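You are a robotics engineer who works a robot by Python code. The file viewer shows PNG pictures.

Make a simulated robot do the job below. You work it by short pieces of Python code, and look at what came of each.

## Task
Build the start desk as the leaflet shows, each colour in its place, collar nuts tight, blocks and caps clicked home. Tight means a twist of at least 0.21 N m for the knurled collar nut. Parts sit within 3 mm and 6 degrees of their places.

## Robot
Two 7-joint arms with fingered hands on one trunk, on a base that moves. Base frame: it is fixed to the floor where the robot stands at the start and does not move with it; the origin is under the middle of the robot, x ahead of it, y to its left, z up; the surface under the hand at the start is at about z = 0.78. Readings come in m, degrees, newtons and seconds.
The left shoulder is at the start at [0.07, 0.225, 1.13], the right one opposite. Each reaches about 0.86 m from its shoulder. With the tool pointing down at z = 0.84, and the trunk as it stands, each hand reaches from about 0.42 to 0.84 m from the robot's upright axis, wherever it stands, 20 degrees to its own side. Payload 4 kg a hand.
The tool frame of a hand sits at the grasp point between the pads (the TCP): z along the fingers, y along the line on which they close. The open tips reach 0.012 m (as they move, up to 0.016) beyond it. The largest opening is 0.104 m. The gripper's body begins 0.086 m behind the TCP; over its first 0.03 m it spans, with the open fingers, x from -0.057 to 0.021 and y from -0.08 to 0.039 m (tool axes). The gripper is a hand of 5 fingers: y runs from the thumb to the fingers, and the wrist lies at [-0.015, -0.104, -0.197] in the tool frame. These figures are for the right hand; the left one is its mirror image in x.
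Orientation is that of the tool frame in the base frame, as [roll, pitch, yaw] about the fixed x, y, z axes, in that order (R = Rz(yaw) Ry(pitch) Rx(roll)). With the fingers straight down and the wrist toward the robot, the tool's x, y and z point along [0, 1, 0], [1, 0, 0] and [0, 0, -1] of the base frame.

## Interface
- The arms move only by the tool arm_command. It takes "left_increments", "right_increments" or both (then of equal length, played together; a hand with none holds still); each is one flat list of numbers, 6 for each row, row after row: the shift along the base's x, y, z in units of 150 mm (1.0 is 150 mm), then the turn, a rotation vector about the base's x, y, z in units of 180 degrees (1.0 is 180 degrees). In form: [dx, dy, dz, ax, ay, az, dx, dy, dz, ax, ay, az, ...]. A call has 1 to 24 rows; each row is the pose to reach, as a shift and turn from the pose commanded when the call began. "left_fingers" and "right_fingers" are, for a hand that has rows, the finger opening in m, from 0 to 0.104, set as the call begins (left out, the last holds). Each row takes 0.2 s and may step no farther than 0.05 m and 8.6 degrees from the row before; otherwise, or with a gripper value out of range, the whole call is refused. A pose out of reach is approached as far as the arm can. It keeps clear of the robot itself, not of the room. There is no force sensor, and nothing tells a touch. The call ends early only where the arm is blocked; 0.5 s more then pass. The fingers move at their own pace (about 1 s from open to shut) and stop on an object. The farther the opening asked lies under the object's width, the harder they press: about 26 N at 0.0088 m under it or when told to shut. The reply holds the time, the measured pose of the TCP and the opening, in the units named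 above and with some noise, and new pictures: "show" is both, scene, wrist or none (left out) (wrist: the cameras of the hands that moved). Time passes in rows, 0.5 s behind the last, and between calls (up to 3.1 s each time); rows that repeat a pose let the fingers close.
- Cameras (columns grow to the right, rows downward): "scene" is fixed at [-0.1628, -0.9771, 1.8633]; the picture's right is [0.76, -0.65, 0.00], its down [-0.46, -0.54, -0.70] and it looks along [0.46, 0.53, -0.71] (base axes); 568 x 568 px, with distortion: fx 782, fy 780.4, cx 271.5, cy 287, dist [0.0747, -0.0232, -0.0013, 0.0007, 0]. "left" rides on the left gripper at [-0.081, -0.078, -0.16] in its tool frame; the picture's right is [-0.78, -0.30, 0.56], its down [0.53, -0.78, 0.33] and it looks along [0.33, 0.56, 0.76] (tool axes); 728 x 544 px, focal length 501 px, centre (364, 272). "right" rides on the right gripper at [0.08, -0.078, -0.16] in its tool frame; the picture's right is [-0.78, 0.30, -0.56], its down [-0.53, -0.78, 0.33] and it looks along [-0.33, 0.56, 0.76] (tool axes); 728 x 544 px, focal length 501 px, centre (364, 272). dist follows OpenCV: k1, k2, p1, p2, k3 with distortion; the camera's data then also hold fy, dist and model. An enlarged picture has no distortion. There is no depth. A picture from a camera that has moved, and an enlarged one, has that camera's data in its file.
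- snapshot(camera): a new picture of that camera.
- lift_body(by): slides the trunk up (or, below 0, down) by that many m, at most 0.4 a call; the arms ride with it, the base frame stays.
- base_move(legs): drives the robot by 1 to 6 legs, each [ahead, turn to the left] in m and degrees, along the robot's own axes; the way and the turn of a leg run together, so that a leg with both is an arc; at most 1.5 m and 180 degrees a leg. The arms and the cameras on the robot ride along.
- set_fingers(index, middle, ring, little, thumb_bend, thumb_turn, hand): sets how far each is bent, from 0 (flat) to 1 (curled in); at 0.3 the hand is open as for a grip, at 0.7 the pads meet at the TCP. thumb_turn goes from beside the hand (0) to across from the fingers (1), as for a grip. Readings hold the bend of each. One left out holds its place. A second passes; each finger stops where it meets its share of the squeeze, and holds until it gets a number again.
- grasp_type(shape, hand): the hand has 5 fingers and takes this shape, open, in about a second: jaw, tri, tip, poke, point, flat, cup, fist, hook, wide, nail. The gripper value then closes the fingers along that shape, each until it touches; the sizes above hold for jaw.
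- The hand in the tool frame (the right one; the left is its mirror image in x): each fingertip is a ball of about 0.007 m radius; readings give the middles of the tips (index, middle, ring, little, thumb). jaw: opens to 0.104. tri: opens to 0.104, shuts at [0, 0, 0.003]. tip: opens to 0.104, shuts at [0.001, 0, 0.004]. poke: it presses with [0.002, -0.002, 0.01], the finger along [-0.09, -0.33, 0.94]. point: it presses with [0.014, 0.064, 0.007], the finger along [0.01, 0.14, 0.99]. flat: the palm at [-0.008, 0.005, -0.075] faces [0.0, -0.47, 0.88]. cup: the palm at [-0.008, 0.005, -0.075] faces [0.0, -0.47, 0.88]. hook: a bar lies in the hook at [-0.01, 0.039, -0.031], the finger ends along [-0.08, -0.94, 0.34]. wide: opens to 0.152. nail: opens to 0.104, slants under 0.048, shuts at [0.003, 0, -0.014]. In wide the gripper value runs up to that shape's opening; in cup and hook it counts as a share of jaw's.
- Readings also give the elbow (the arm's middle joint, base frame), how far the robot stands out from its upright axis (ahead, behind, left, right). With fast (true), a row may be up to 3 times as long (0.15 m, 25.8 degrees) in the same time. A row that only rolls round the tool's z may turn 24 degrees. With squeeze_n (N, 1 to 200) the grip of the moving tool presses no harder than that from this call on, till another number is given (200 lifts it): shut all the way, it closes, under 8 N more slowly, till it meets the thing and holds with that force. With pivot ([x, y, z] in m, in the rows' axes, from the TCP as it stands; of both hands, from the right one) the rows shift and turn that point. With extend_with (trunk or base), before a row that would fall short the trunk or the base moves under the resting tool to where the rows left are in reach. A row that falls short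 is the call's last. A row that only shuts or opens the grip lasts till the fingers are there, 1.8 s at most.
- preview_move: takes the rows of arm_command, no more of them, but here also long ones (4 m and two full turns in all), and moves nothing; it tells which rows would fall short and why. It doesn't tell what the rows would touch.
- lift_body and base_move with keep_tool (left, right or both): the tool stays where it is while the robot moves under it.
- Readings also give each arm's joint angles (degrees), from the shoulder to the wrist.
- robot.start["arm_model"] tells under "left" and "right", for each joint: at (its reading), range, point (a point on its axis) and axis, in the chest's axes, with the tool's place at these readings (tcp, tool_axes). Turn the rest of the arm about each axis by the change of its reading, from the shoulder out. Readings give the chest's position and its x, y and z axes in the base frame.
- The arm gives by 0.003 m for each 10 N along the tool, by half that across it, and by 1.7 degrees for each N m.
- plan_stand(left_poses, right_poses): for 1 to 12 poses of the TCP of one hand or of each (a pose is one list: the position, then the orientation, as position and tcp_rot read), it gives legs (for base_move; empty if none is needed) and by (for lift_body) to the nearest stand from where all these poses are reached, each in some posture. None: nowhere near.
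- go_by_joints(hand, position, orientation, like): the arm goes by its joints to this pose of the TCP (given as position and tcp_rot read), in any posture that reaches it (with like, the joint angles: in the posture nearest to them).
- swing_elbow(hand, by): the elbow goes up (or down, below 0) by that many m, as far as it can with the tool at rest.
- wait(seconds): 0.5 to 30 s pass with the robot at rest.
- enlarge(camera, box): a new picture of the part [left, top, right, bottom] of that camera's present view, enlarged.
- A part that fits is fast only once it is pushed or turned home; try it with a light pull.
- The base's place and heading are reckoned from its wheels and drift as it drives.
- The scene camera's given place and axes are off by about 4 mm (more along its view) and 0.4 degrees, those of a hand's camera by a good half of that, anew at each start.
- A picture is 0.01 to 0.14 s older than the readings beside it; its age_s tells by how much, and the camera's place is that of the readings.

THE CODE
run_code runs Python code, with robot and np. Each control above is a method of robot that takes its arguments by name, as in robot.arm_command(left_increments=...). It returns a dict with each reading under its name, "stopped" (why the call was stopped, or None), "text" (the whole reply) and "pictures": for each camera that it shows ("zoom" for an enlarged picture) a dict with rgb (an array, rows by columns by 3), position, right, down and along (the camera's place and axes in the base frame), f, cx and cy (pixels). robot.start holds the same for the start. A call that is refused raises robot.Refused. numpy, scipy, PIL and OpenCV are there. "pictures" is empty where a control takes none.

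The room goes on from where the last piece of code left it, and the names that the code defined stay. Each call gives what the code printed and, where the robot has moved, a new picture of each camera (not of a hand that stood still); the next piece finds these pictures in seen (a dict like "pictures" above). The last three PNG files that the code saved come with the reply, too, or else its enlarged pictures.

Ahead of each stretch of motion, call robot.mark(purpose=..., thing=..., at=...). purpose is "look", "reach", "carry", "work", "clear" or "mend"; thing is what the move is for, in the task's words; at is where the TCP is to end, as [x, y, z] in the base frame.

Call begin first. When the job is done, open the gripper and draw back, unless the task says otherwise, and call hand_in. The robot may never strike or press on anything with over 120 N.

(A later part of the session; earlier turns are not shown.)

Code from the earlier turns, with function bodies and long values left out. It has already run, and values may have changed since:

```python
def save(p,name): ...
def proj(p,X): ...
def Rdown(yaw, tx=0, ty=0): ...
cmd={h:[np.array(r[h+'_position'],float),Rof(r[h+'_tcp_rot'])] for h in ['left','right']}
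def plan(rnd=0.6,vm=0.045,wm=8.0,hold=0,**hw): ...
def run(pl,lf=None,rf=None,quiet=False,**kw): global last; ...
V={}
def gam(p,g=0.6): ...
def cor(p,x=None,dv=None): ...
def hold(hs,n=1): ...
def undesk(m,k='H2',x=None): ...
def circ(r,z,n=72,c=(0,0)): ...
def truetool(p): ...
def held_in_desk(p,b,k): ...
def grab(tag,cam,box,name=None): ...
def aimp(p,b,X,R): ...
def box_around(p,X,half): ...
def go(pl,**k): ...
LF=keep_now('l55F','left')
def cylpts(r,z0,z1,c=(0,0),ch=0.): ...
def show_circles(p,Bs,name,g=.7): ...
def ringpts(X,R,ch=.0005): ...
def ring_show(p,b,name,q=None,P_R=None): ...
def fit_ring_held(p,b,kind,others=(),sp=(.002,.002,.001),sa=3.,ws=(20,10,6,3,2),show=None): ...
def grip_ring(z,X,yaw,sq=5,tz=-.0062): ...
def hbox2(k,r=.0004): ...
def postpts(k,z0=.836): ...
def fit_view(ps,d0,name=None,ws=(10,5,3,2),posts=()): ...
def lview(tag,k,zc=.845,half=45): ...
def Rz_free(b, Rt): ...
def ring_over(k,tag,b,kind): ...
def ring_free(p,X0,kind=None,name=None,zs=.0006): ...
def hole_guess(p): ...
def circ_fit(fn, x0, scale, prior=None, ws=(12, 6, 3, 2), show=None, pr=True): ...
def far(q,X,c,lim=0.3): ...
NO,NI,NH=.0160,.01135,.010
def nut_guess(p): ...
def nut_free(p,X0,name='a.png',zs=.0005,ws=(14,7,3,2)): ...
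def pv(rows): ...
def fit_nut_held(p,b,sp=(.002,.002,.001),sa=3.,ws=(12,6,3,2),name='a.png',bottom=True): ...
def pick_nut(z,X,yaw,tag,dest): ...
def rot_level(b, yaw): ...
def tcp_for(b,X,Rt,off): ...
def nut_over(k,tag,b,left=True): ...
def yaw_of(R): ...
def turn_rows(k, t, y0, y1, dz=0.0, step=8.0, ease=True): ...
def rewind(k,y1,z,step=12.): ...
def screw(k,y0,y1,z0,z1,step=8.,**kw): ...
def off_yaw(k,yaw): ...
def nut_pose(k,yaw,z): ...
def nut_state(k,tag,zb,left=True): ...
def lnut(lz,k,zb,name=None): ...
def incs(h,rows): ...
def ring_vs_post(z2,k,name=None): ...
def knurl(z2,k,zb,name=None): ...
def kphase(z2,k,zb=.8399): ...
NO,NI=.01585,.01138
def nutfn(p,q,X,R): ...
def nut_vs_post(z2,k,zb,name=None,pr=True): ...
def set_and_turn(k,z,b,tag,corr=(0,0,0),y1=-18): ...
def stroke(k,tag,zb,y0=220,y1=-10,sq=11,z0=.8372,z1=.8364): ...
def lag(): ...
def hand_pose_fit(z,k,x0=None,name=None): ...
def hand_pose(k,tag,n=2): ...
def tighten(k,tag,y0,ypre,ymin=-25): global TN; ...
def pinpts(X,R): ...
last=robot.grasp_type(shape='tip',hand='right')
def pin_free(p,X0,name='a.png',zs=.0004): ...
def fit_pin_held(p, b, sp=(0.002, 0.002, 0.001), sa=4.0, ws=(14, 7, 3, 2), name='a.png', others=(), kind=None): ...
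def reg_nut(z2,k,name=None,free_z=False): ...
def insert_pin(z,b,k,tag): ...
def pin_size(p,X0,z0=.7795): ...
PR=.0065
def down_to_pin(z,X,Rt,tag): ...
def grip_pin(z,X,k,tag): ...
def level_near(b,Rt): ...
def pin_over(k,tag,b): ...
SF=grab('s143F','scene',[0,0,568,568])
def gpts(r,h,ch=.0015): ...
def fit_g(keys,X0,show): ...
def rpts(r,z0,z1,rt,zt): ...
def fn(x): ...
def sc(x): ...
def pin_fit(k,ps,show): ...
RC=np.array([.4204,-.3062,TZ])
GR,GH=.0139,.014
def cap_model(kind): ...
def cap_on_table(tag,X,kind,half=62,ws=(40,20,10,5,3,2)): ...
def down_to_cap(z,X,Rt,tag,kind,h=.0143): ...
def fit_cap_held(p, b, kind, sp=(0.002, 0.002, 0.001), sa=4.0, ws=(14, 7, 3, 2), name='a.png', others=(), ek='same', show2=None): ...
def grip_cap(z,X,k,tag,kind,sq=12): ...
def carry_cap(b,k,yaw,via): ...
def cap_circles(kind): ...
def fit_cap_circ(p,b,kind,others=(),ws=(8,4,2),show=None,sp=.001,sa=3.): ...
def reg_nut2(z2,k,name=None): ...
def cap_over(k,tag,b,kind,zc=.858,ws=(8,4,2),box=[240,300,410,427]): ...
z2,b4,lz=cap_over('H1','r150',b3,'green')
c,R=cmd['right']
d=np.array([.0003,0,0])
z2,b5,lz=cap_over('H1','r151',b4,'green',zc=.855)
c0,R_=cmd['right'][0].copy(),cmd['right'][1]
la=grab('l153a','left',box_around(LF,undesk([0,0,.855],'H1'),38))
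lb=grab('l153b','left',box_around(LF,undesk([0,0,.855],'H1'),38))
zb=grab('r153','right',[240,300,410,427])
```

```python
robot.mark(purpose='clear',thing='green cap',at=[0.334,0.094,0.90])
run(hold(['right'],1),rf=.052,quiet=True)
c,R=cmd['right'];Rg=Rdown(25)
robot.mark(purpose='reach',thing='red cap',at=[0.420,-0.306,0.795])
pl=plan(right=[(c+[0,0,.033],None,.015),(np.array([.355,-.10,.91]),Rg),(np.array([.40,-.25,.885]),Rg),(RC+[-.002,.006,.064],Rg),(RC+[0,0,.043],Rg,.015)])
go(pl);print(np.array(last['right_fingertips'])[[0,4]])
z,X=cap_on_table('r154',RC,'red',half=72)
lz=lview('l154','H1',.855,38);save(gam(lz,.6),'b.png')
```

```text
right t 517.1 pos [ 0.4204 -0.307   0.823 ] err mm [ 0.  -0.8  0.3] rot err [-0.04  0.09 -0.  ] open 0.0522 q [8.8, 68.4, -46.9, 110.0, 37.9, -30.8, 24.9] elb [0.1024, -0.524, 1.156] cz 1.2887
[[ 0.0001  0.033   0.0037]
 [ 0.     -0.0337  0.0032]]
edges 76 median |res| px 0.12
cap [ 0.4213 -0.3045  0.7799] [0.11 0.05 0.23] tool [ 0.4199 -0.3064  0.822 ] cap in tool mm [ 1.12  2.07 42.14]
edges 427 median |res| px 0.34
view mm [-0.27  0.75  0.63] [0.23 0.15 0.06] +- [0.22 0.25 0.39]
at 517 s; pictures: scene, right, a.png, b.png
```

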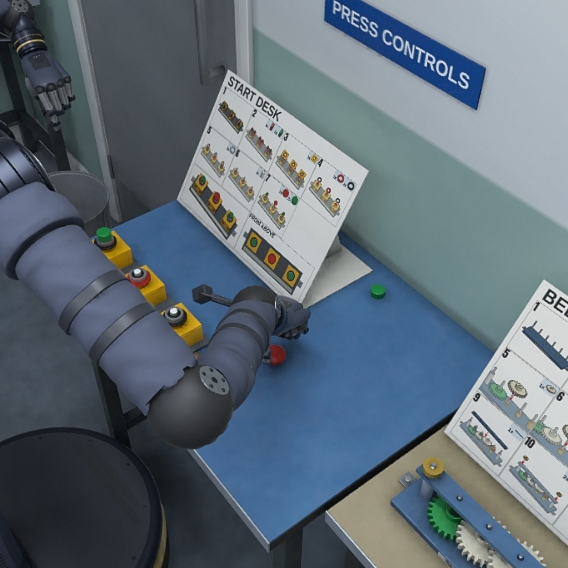

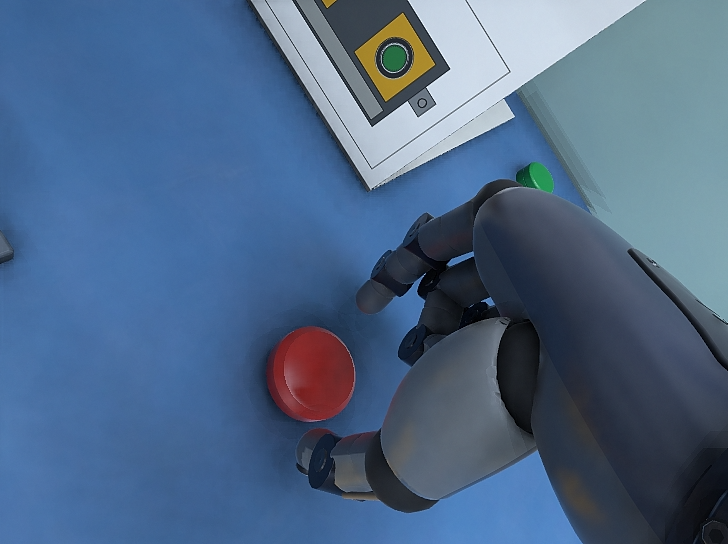

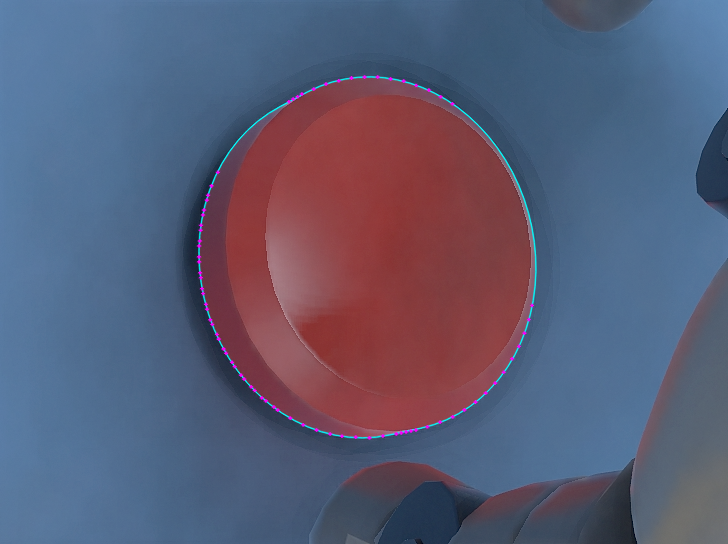

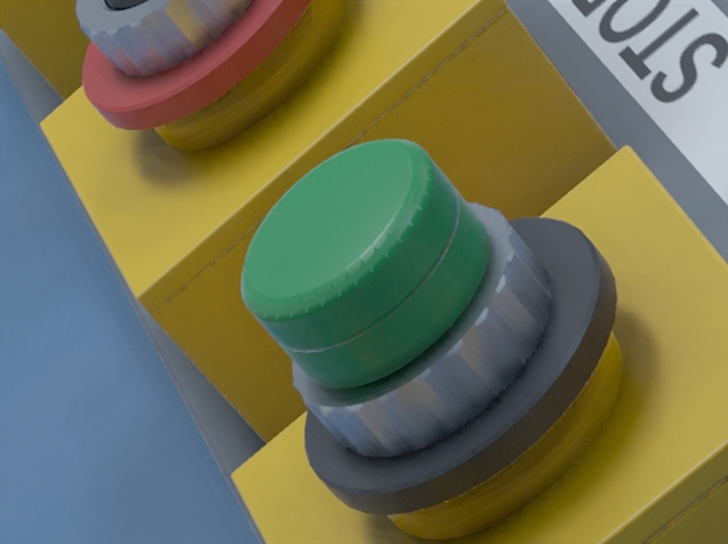

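```python
z,X=down_to_cap(z,X,Rg,'r155','red',h=.0149)
lz2=lview('l155','H2',.853,28);save(gam(lz2,.6),'b.png')
print([ (k,V[k]['cmd'][0].round(3)) for k in ['r125','r129','r130','r131','r135','r136','r137']])
```

```text
right t 518.4 pos [ 0.422  -0.3035  0.7961] err mm [-0.3  0.9  0.6] rot err [-0.08  0.05 -0.03] open 0.0522 q [8.5, 64.5, -47.9, 105.6, 36.0, -29.2, 23.6] elb [0.1074, -0.5174, 1.1347] cz 1.2887
[[ 0.0001  0.033   0.0037]
 [ 0.     -0.0337  0.0032]]
edges 81 median |res| px 0.18
cap [ 0.421  -0.3063  0.7798] in tool mm [-1.12 -1.39 14.99]
edges 388 median |res| px 0.29
view mm [-1.01  1.23  1.23] [ 0.2  -0.09  0.08] +- [0.28 0.25 0.38]
[('r125', array([ 0.316, -0.515,  0.833])), ('r129', array([ 0.321, -0.157,  0.882])), ('r130', array([ 0.32 , -0.157,  0.866])), ('r131', array([ 0.32 , -0.157,  0.866])), ('r135', array([ 0.324, -0.031,  0.882])), ('r136', array([ 0.326, -0.031,  0.868])), ('r137', array([ 0.497, -0.023,  0.833]))]
at 518 s; pictures: scene, right, a.png, b.png
```

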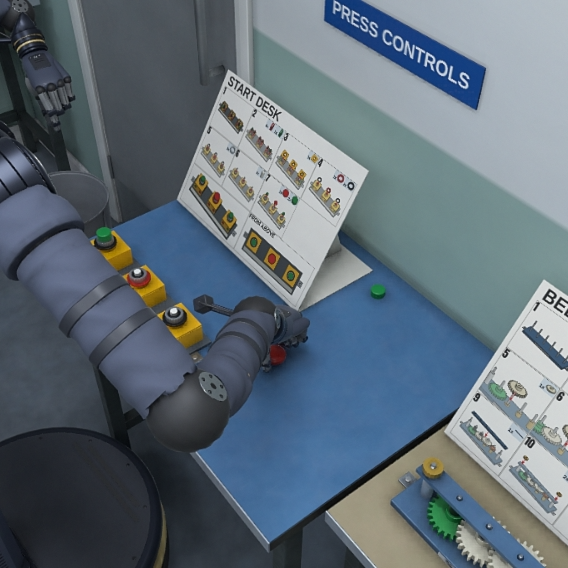

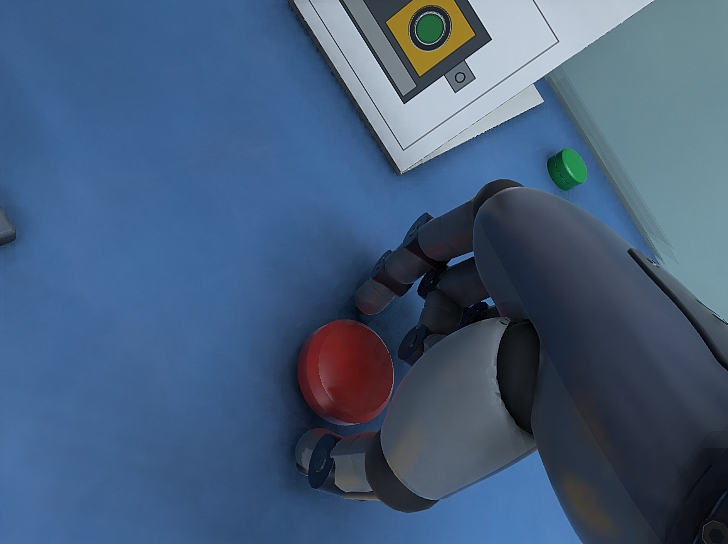

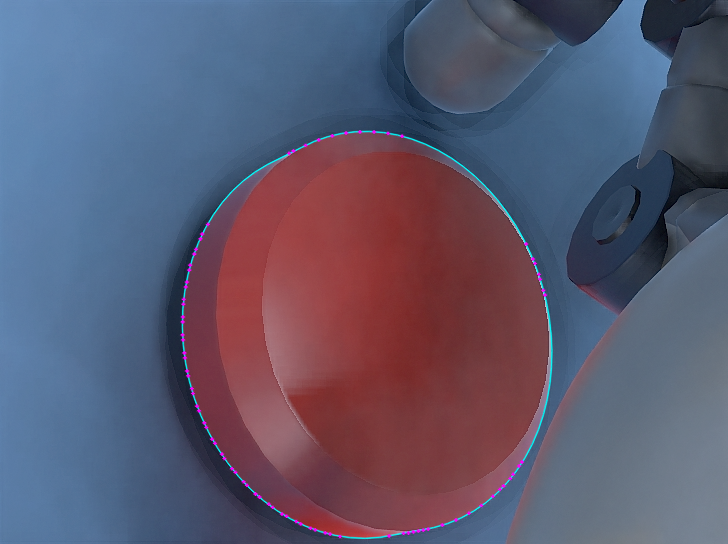

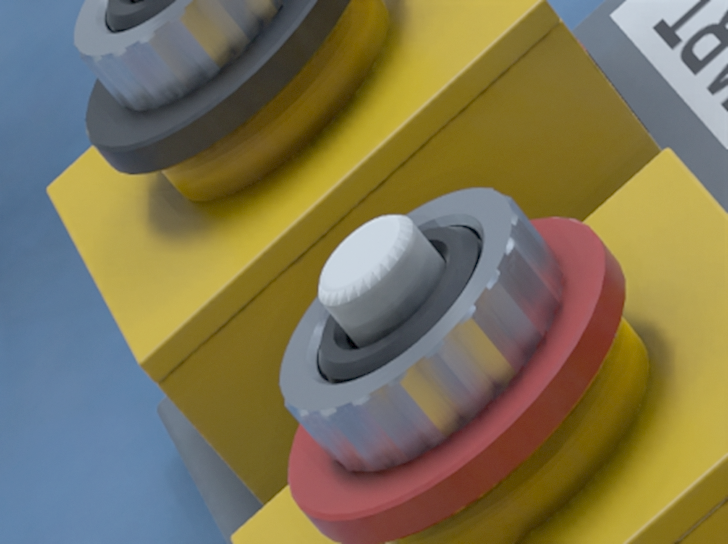

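```python
def pin_rel(k,ps,show):
    # the pin's top against the nut's top face in the same pictures
    a=np.arange(72)*2*np.pi/72
    def fn(x):
        out=[]
        for i,p in enumerate(ps):
            q=cor(p);c0=undesk([0,0,0],k);s=x[3+2*i]*q['right']+x[4+2*i]*q['down'];c=undesk([x[0],x[1],0],k)+s
            d=q['position'][:2]-c[:2];d/=np.linalg.norm(d);near=(np.cos(a)*d[0]+np.sin(a)*d[1])
            out+=[(p,q,circ(PR-.0005,x[2]-.0005)+c,near<-.05,None,1),(p,q,circ(PR,x[2]-.003)+c,abs(near)<.13,None,1)]
            out+=[(p,q,circ(NO,NH+.84015)+c0+s,(near>-.75),None,1),(p,q,circ(NI,NH+.84015-.0008)+c0+s,near>-.3,None,1)]
        return out
    n=len(ps);x0=np.r_[0,0,.8566,np.zeros(2*n)];sg=np.r_[.0006,.0006,.0004,[.0015]*(2*n)]
    x,sd=circ_fit(fn,x0,[1e-3]*len(x0),prior=lambda x:(x-x0)/sg*.6,ws=(14,8,4,2),show=show);print('pin top in desk mm',(x*1000).round(2),(sd[:3]*1000).round(2));return x[:3]
u=proj(cor(SF),undesk([0,0,.85],'H2')[None])[0];s2=grab('s155','scene',[u[0]-24,u[1]-24,u[0]+24,u[1]+24])
xp2=pin_rel('H2',[lz2,s2],{'b.png':lz2,'c.png':s2})
z,bC=grip_cap(z,X,'H2','r156','red')
```

```text
edges 273 median |res| px 0.83
pin top in desk mm [ -0.26   0.15 856.92   0.14   0.03   0.1    0.34] [0.07 0.09 0.06]
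[[ 0.0001  0.0255  0.0039]
 [ 0.0006 -0.0271  0.0042]] 0.0336
right t 520.4 pos [ 0.4229 -0.3048  0.8193] err mm [ 0.9  1.4 -0.2] rot err [-0.17  0.01 -0.03] open 0.0344 q [9.1, 67.5, -46.9, 109.3, 37.8, -31.1, 24.5] elb [0.1087, -0.5261, 1.1539] cz 1.2887
[[ 0.0011  0.0236  0.0039]
 [-0.0002 -0.0251  0.0035]]
edges 86 median |res| px 0.26
cap shift mm [ 0.33  0.98 -0.23] [-0.29  1.1 ] +- [0.14 0.14 0.3 ] [0.51 0.33] at [ 0.67  0.37 14.75] tilt in world [-0.3  0.9]
at 520 s; pictures: scene, right, b.png, c.png, a.png
```

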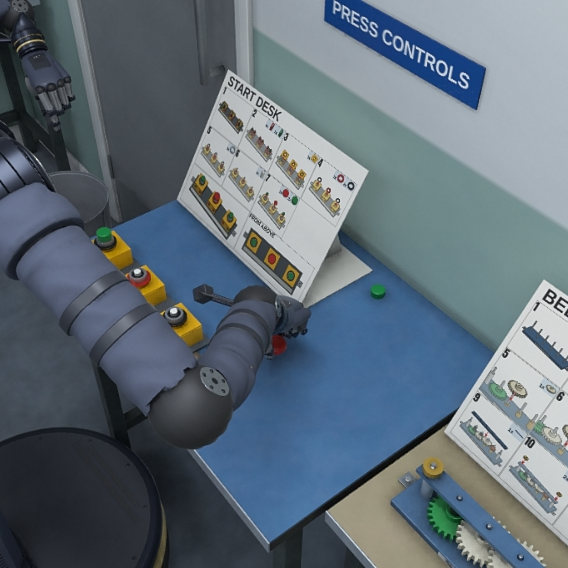

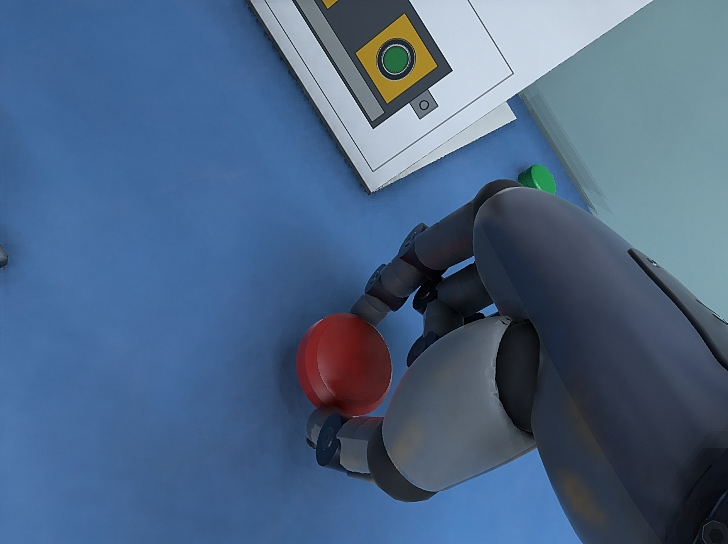

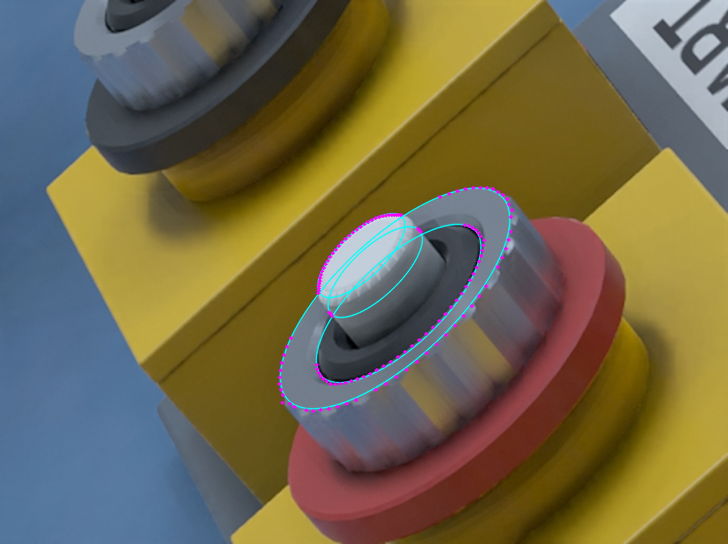

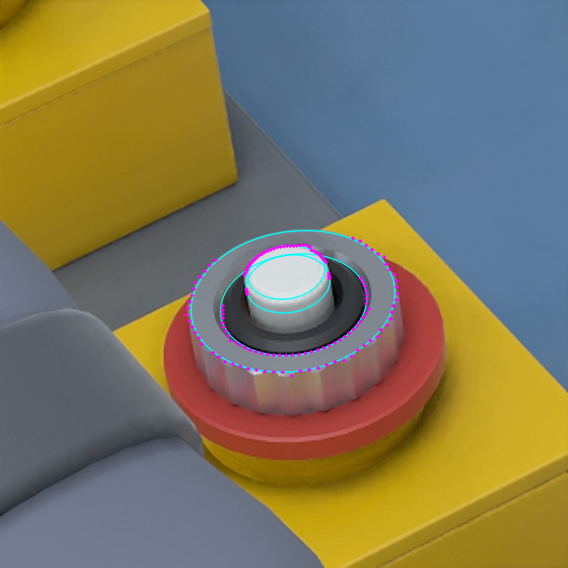

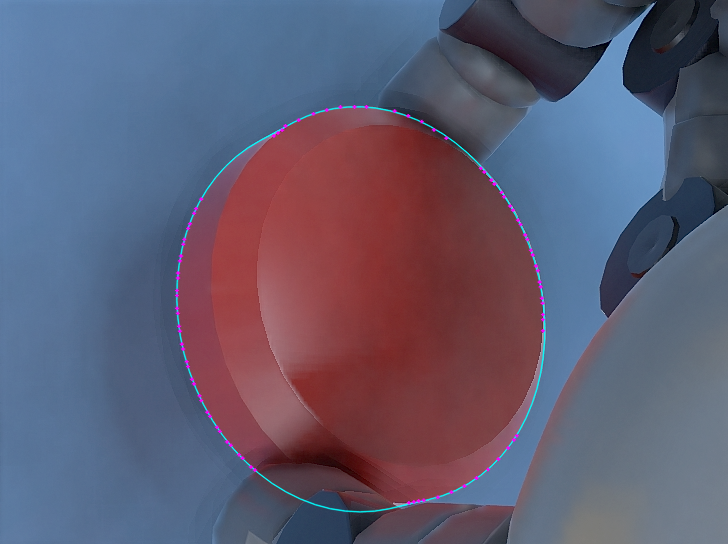

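```python
def carry_cap(b,k,yaw,via,zb=.865,xy=(0,0)):
    Rt=rot_level(b,yaw);off=np.array([-.0006,-.0008,-.0007]);X=undesk([xy[0],xy[1],zb],k);pa=tcp_for(b,X,Rt,off)
    pl=plan(right=[(np.array(v),Rt if i else None) for i,v in enumerate(via)]+[(pa+[.003,-.008,.017],Rt),(pa,Rt,.009)])
    go(pl)
carry_cap(bC,'H2',25,[[.415,-.29,.86],[.365,-.15,.905]])
z2,b2,lz=cap_over('H2','r157',bC,'red',zc=.862,box=[240,290,430,432])
```

```text
right t 522.9 pos [ 0.3275 -0.0308  0.8806] err mm [1.3 0.9 0.2] rot err [-0.37  0.09 -0.1 ] open 0.0344 q [9.4, 29.1, -61.5, 130.9, -3.8, -80.6, 43.6] elb [0.1259, -0.3682, 0.9958] cz 1.2908
edges 195 median |res| px 0.12
view mm [-0.06 -0.97 -0.15] [-0.07 -0.01 -0.14] +- [0.3  0.11 0.17]
edges 354 median |res| px 0.32
view mm [-0.72  0.68  0.28] [ 0.14 -0.    0.08] +- [0.31 0.34 0.48]
edges 104 median |res| px 0.31
cap shift mm [-0.07  0.16  0.73] [-0.68 -0.12] +- [0.05 0.04 0.08] [0.4  0.26] at [ 0.48  0.5  15.48] tilt in world [-1.  -0.1]
cap underside in desk mm [  0.28  -0.53 864.12] [-1.  -0.1] true-cmd [-0.56 -1.16 -0.85]
at 523 s; pictures: scene, right, d.png, a.png, b.png
```

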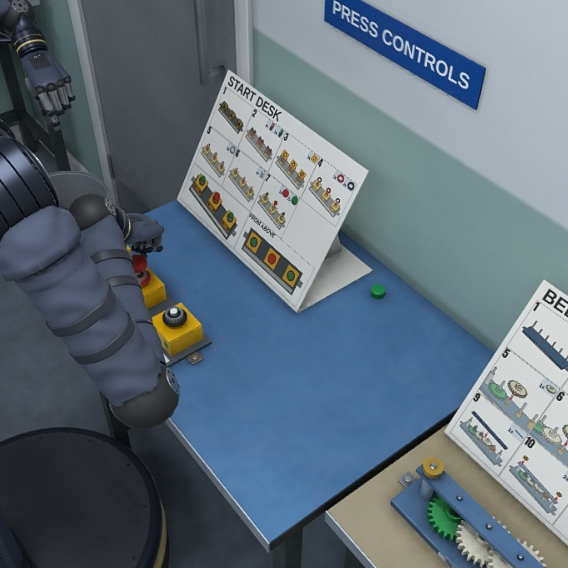

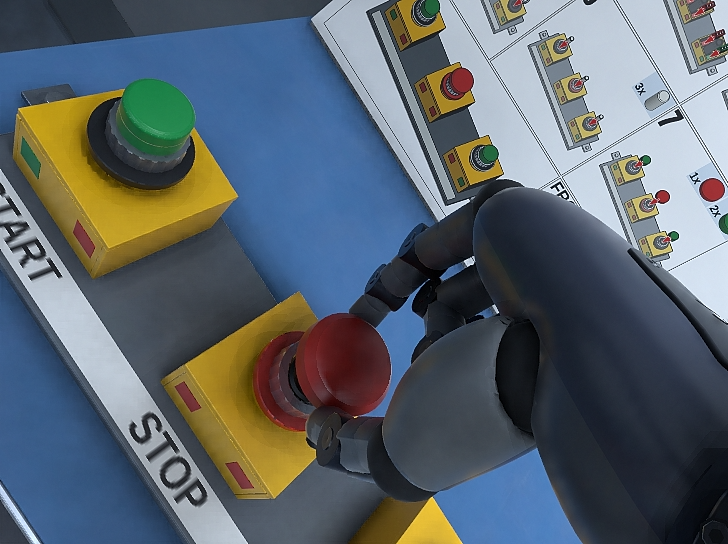

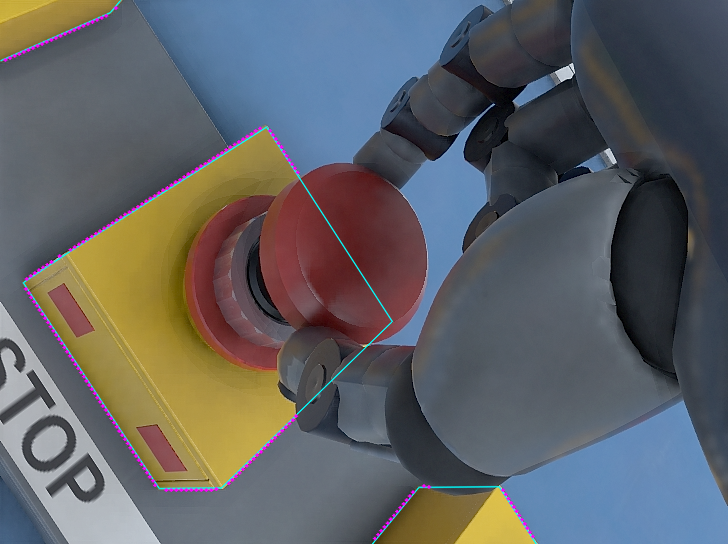

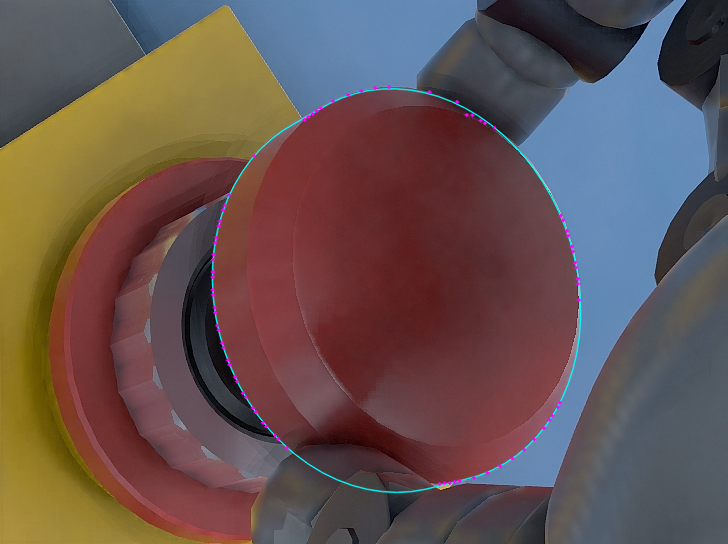

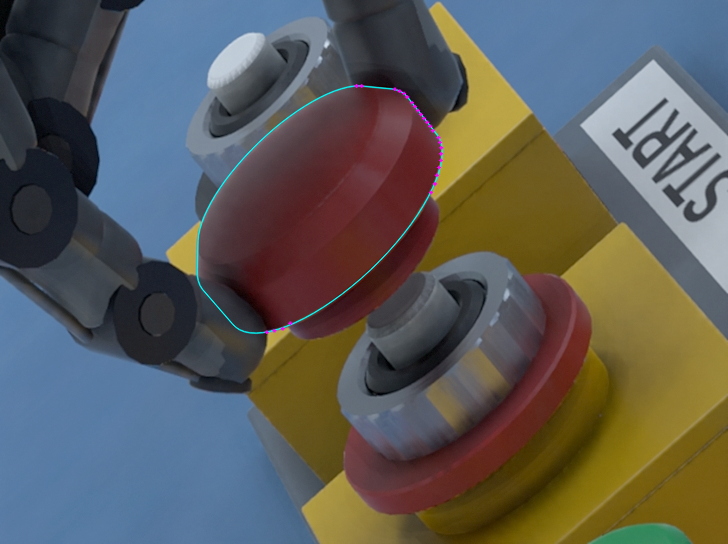

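```python
_cc=cap_circles
def cap_circles(kind):
    return [(GR,0.),(GR,.007),(GR,.012)] if kind=='green' else [(.0199,.0069),(.0199,.0139),(.0169,.0174)]
b3=fit_cap_circ(z2,b2,'red',others=(lz,),show={'a.png':z2});print(held_in_desk(z2,b3,'H2'))
P,Rt=truetool(z2);Xc=P+Rt@b3[0];RW=Rt@b3[1]
def desk_circs(k,xp):
    return [circ(NO,NH+.84015)+undesk([0,0,0],k),circ(PR-.0005,xp[2]-.0005)+undesk([xp[0],xp[1],0],k)]
show_circles(lz,[circ(*c)@RW.T+Xc for c in cap_circles('red')+[(GR,0)]]+desk_circs('H2',xp2),'b.png')
show_circles(z2,[circ(*c)@RW.T+Xc for c in cap_circles('red')]+desk_circs('H2',xp2)+[circ(NI,NH+.84015-.0008)+undesk([0,0,0],'H2')],'c.png')
```

```text
edges 147 median |res| px 0.31
cap shift mm [ 0.06  0.05 -0.14] [ 0.59 -0.38] +- [0.05 0.05 0.05] [0.15 0.18] tilt in world [-0.4 -0.5]
(array([ 0.0003, -0.0004,  0.8643]), array([-0.4, -0.5,  3.5]))
at 523 s; pictures: a.png, b.png, c.png
```

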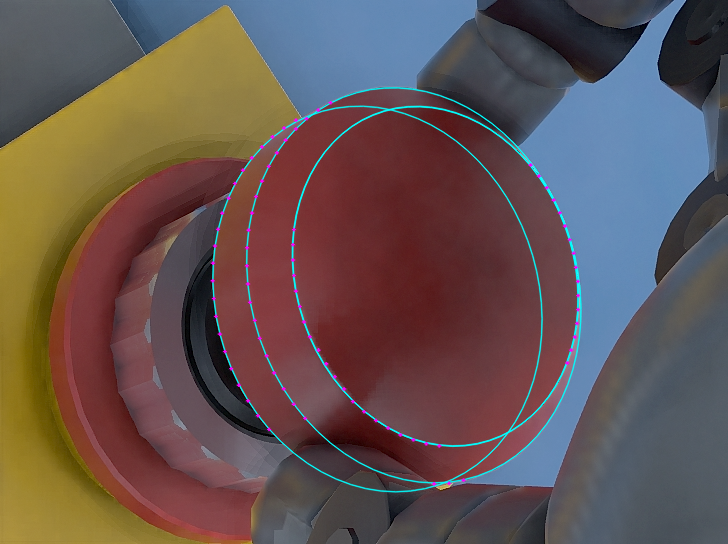

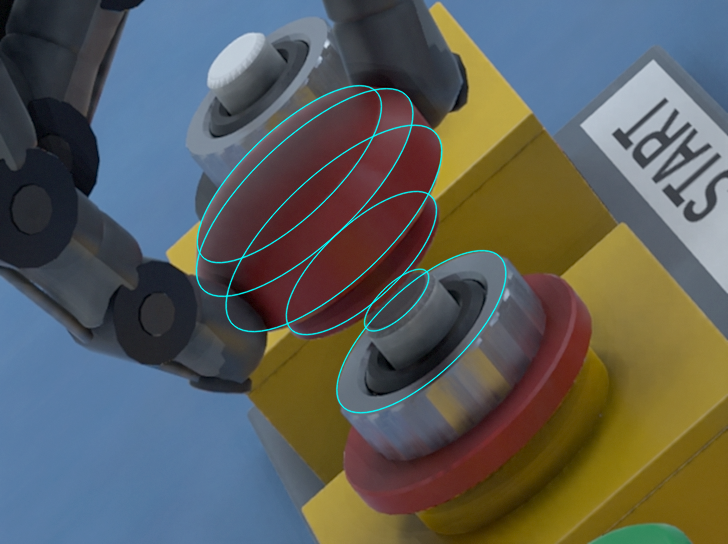

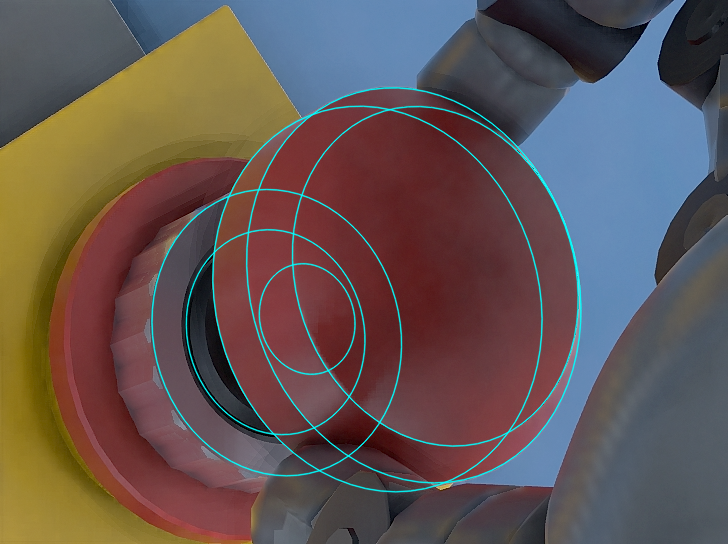

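```python
pa,Ra=aimp(z2,b3,undesk([-.0005,.0001,.8508],'H2'),Rz_free(b3,truetool(z2)[1]));c,R=cmd['right'];print((pa-c)*1000)
H=c[2]-pa[2]
run({'right':[(pa+[0,0,h],Ra) for h in (H-.002,H-.005,.0058,.003,0.)]});print(np.array(last['right_fingertips'])[[0,4]])
z2,b5,lz=cap_over('H2','r158',b3,'red',zc=.856,box=[240,290,430,432])
```

```text
[ -0.674    0.4379 -13.4633]
right t 524.4 pos [ 0.3265 -0.0318  0.8689] err mm [ 0.9 -0.6  1.9] rot err [ 0.13 -0.09 -0.1 ] open 0.0343 q [8.4, 29.8, -61.4, 129.3, -3.9, -77.6, 44.2] elb [0.1232, -0.3718, 1.0003] cz 1.2908
[[ 0.0011  0.0236  0.0039]
 [-0.0002 -0.0251  0.0035]]
edges 207 median |res| px 0.17
view mm [-0.05 -1.14  1.63] [ 0.11 -0.03 -0.14] +- [0.25 0.09 0.16]
edges 348 median |res| px 0.38
view mm [-0.8   0.47  0.06] [ 0.12 -0.04  0.08] +- [0.33 0.35 0.51]
edges 96 median |res| px 0.39
cap shift mm [ 0.1   0.07 -0.09] [-1.1   0.02] +- [0.05 0.04 0.08] [0.4  0.27] at [ 0.5   0.61 15.25] tilt in world [-0.7 -0. ]
cap underside in desk mm [ -0.44  -0.04 852.68] [-0.7 -0. ] true-cmd [-0.55 -1.33  0.93]
at 524 s; pictures: scene, right, d.png, a.png, b.png
```

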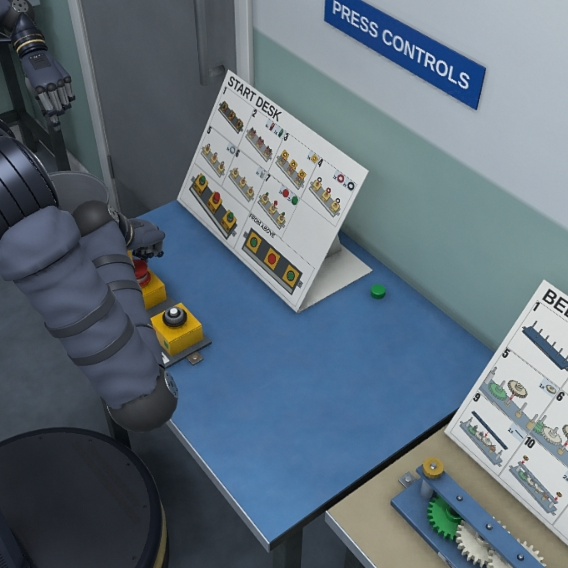

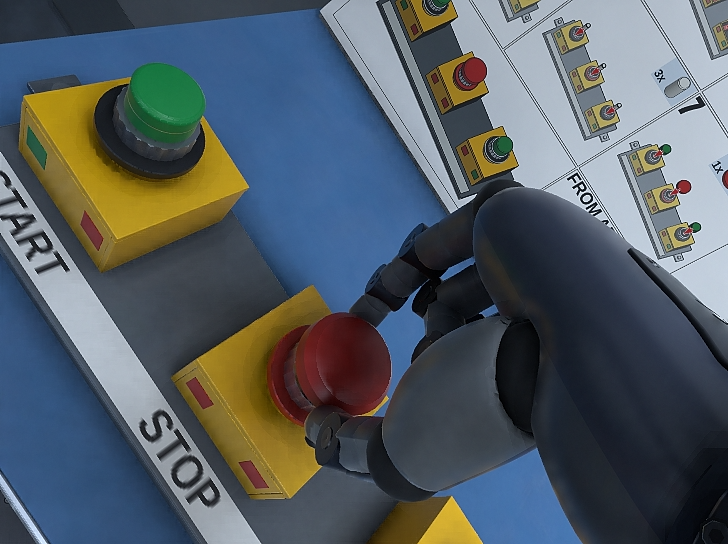

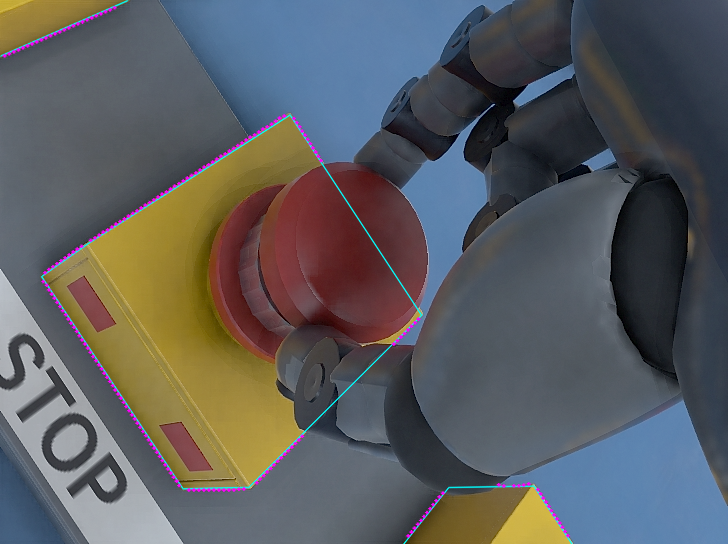

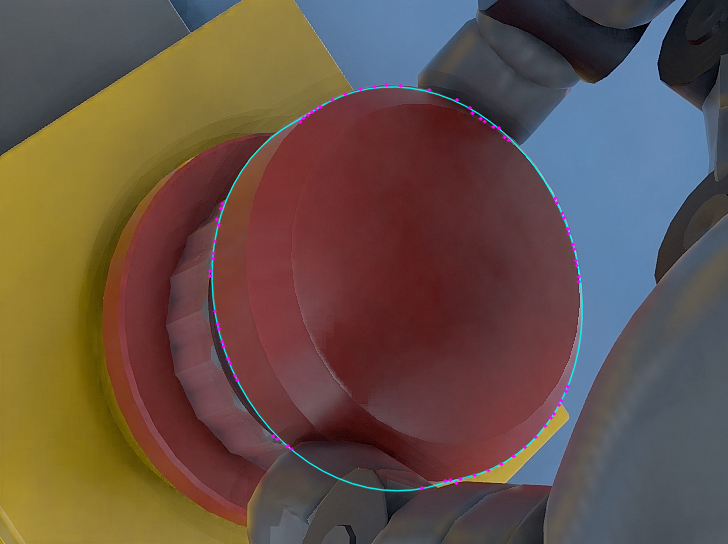

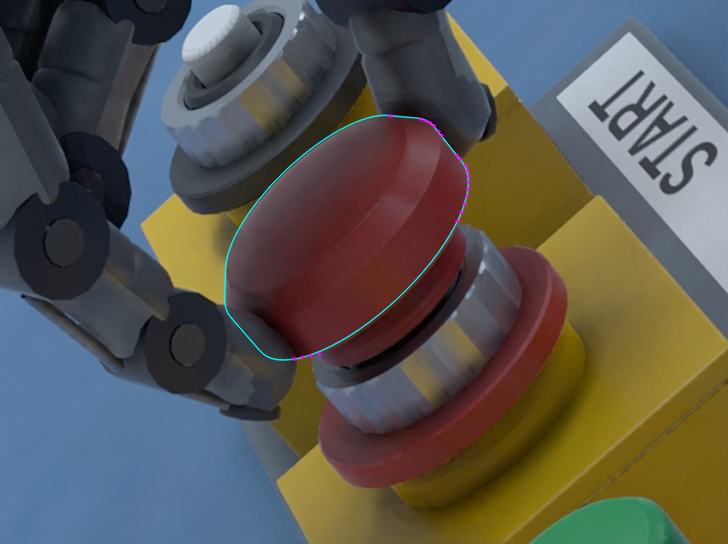

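```python
c0,R_=cmd['right'][0].copy(),cmd['right'][1]
robot.mark(purpose='work',thing='red cap, press home',at=[float(v) for v in c0.round(3)])
run({'right':[(c0+[0,0,-h],R_) for h in (.0005,.003,.006,.009)]},rf=0.,squeeze_n=26);print(np.array(last['right_fingertips'])[[0,4]])
z2,b6,lz=cap_over('H2','r159',b5,'red',zc=.856,box=[240,290,430,432])
```

```text
right t 525.3 pos [ 0.3264 -0.0308  0.8657] err mm [0.8 0.4 7.7] rot err [ 0.34 -0.32 -0.1 ] open 0.0321 q [8.2, 29.8, -61.4, 128.6, -4.1, -76.5, 44.3] elb [0.121, -0.3738, 0.9991] cz 1.2901
[[-0.0003  0.0232  0.0028]
 [ 0.0006 -0.0242  0.0029]]
edges 202 median |res| px 0.2
view mm [ 0.38 -0.97  7.94] [ 0.21 -0.08 -0.19] +- [0.25 0.09 0.16]
edges 350 median |res| px 0.35
view mm [-0.04 -0.96  0.69] [0.11 0.02 0.11] +- [0.33 0.33 0.5 ]
edges 86 median |res| px 0.58
cap shift mm [-0.45 -0.2  -1.51] [-0.5   0.43] +- [0.07 0.05 0.1 ] [0.45 0.29] at [ 0.    0.3  13.73] tilt in world [-0.9  0.2]
cap underside in desk mm [ -0.03  -0.39 851.51] [-0.9  0.2] true-cmd [-0.12 -1.16  7.25]
at 525 s; pictures: scene, d.png, a.png, b.png
```

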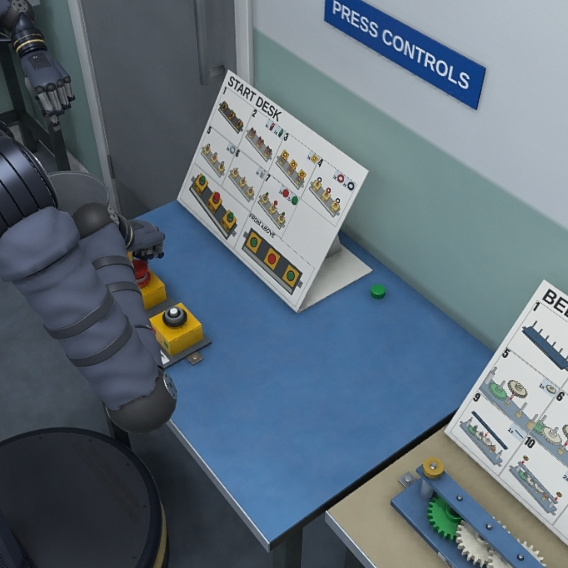

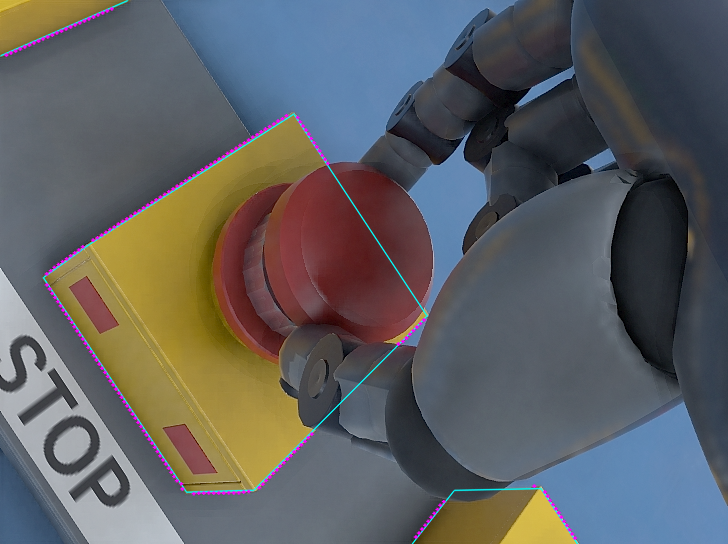

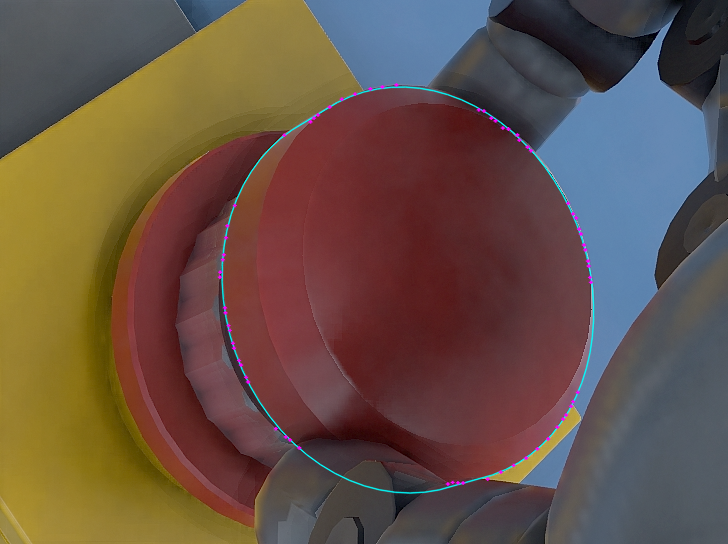

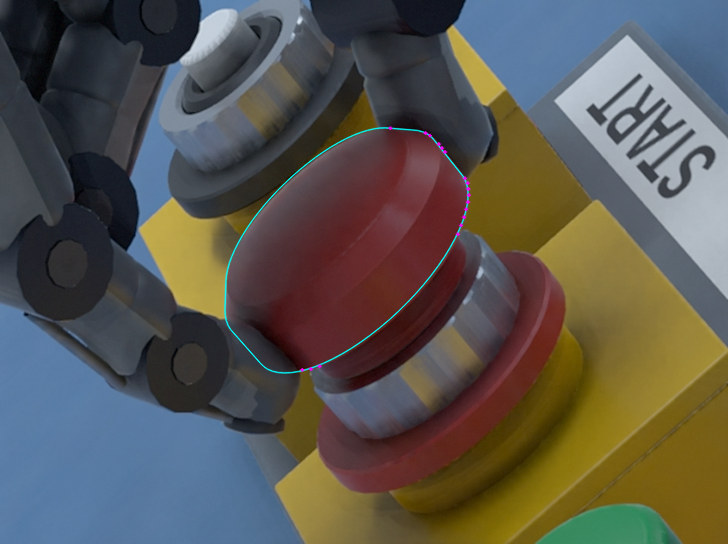

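```python
def pull_cap(k,tag,kind,box):
    robot.mark(purpose='work',thing=kind+' cap, light pull',at=[float(v) for v in (c0+[0,0,.003]).round(3)])
    run({'right':[(c0+[0,0,h],R_) for h in (-.005,-.002,-.002)]},rf=0.,squeeze_n=3,quiet=True)
    la=grab('l'+tag+'a','left',box_around(LF,undesk([0,0,.855],k),30));print(np.array(last['right_fingertips'])[[0,4]])
    run({'right':[(c0+[0,0,h],R_) for h in (.001,.004)]});print(np.array(last['right_fingertips'])[[0,4]])
    lb=grab('l'+tag+'b','left',box_around(LF,undesk([0,0,.855],k),30));zb=grab(tag,'right',box)
    save(gam(la,.6),'a.png');save(gam(lb,.6),'b.png');save(gam(zb,.6),'c.png')
pull_cap('H2','r160','red',[240,290,430,432])
```

```text
[[-0.0011  0.0243  0.0035]
 [ 0.0003 -0.026   0.003 ]]
right t 527.3 pos [ 0.3263 -0.0311  0.8687] err mm [ 0.7  0.1 -2.3] rot err [-0.    0.18 -0.2 ] open 0.0344 q [8.3, 29.7, -61.1, 129.5, -3.7, -77.9, 44.0] elb [0.1178, -0.3714, 0.9971] cz 1.2908
[[ 0.0003  0.0256  0.0038]
 [-0.0001 -0.0251  0.0026]]
at 527 s; pictures: scene, right, a.png, b.png, c.png
```

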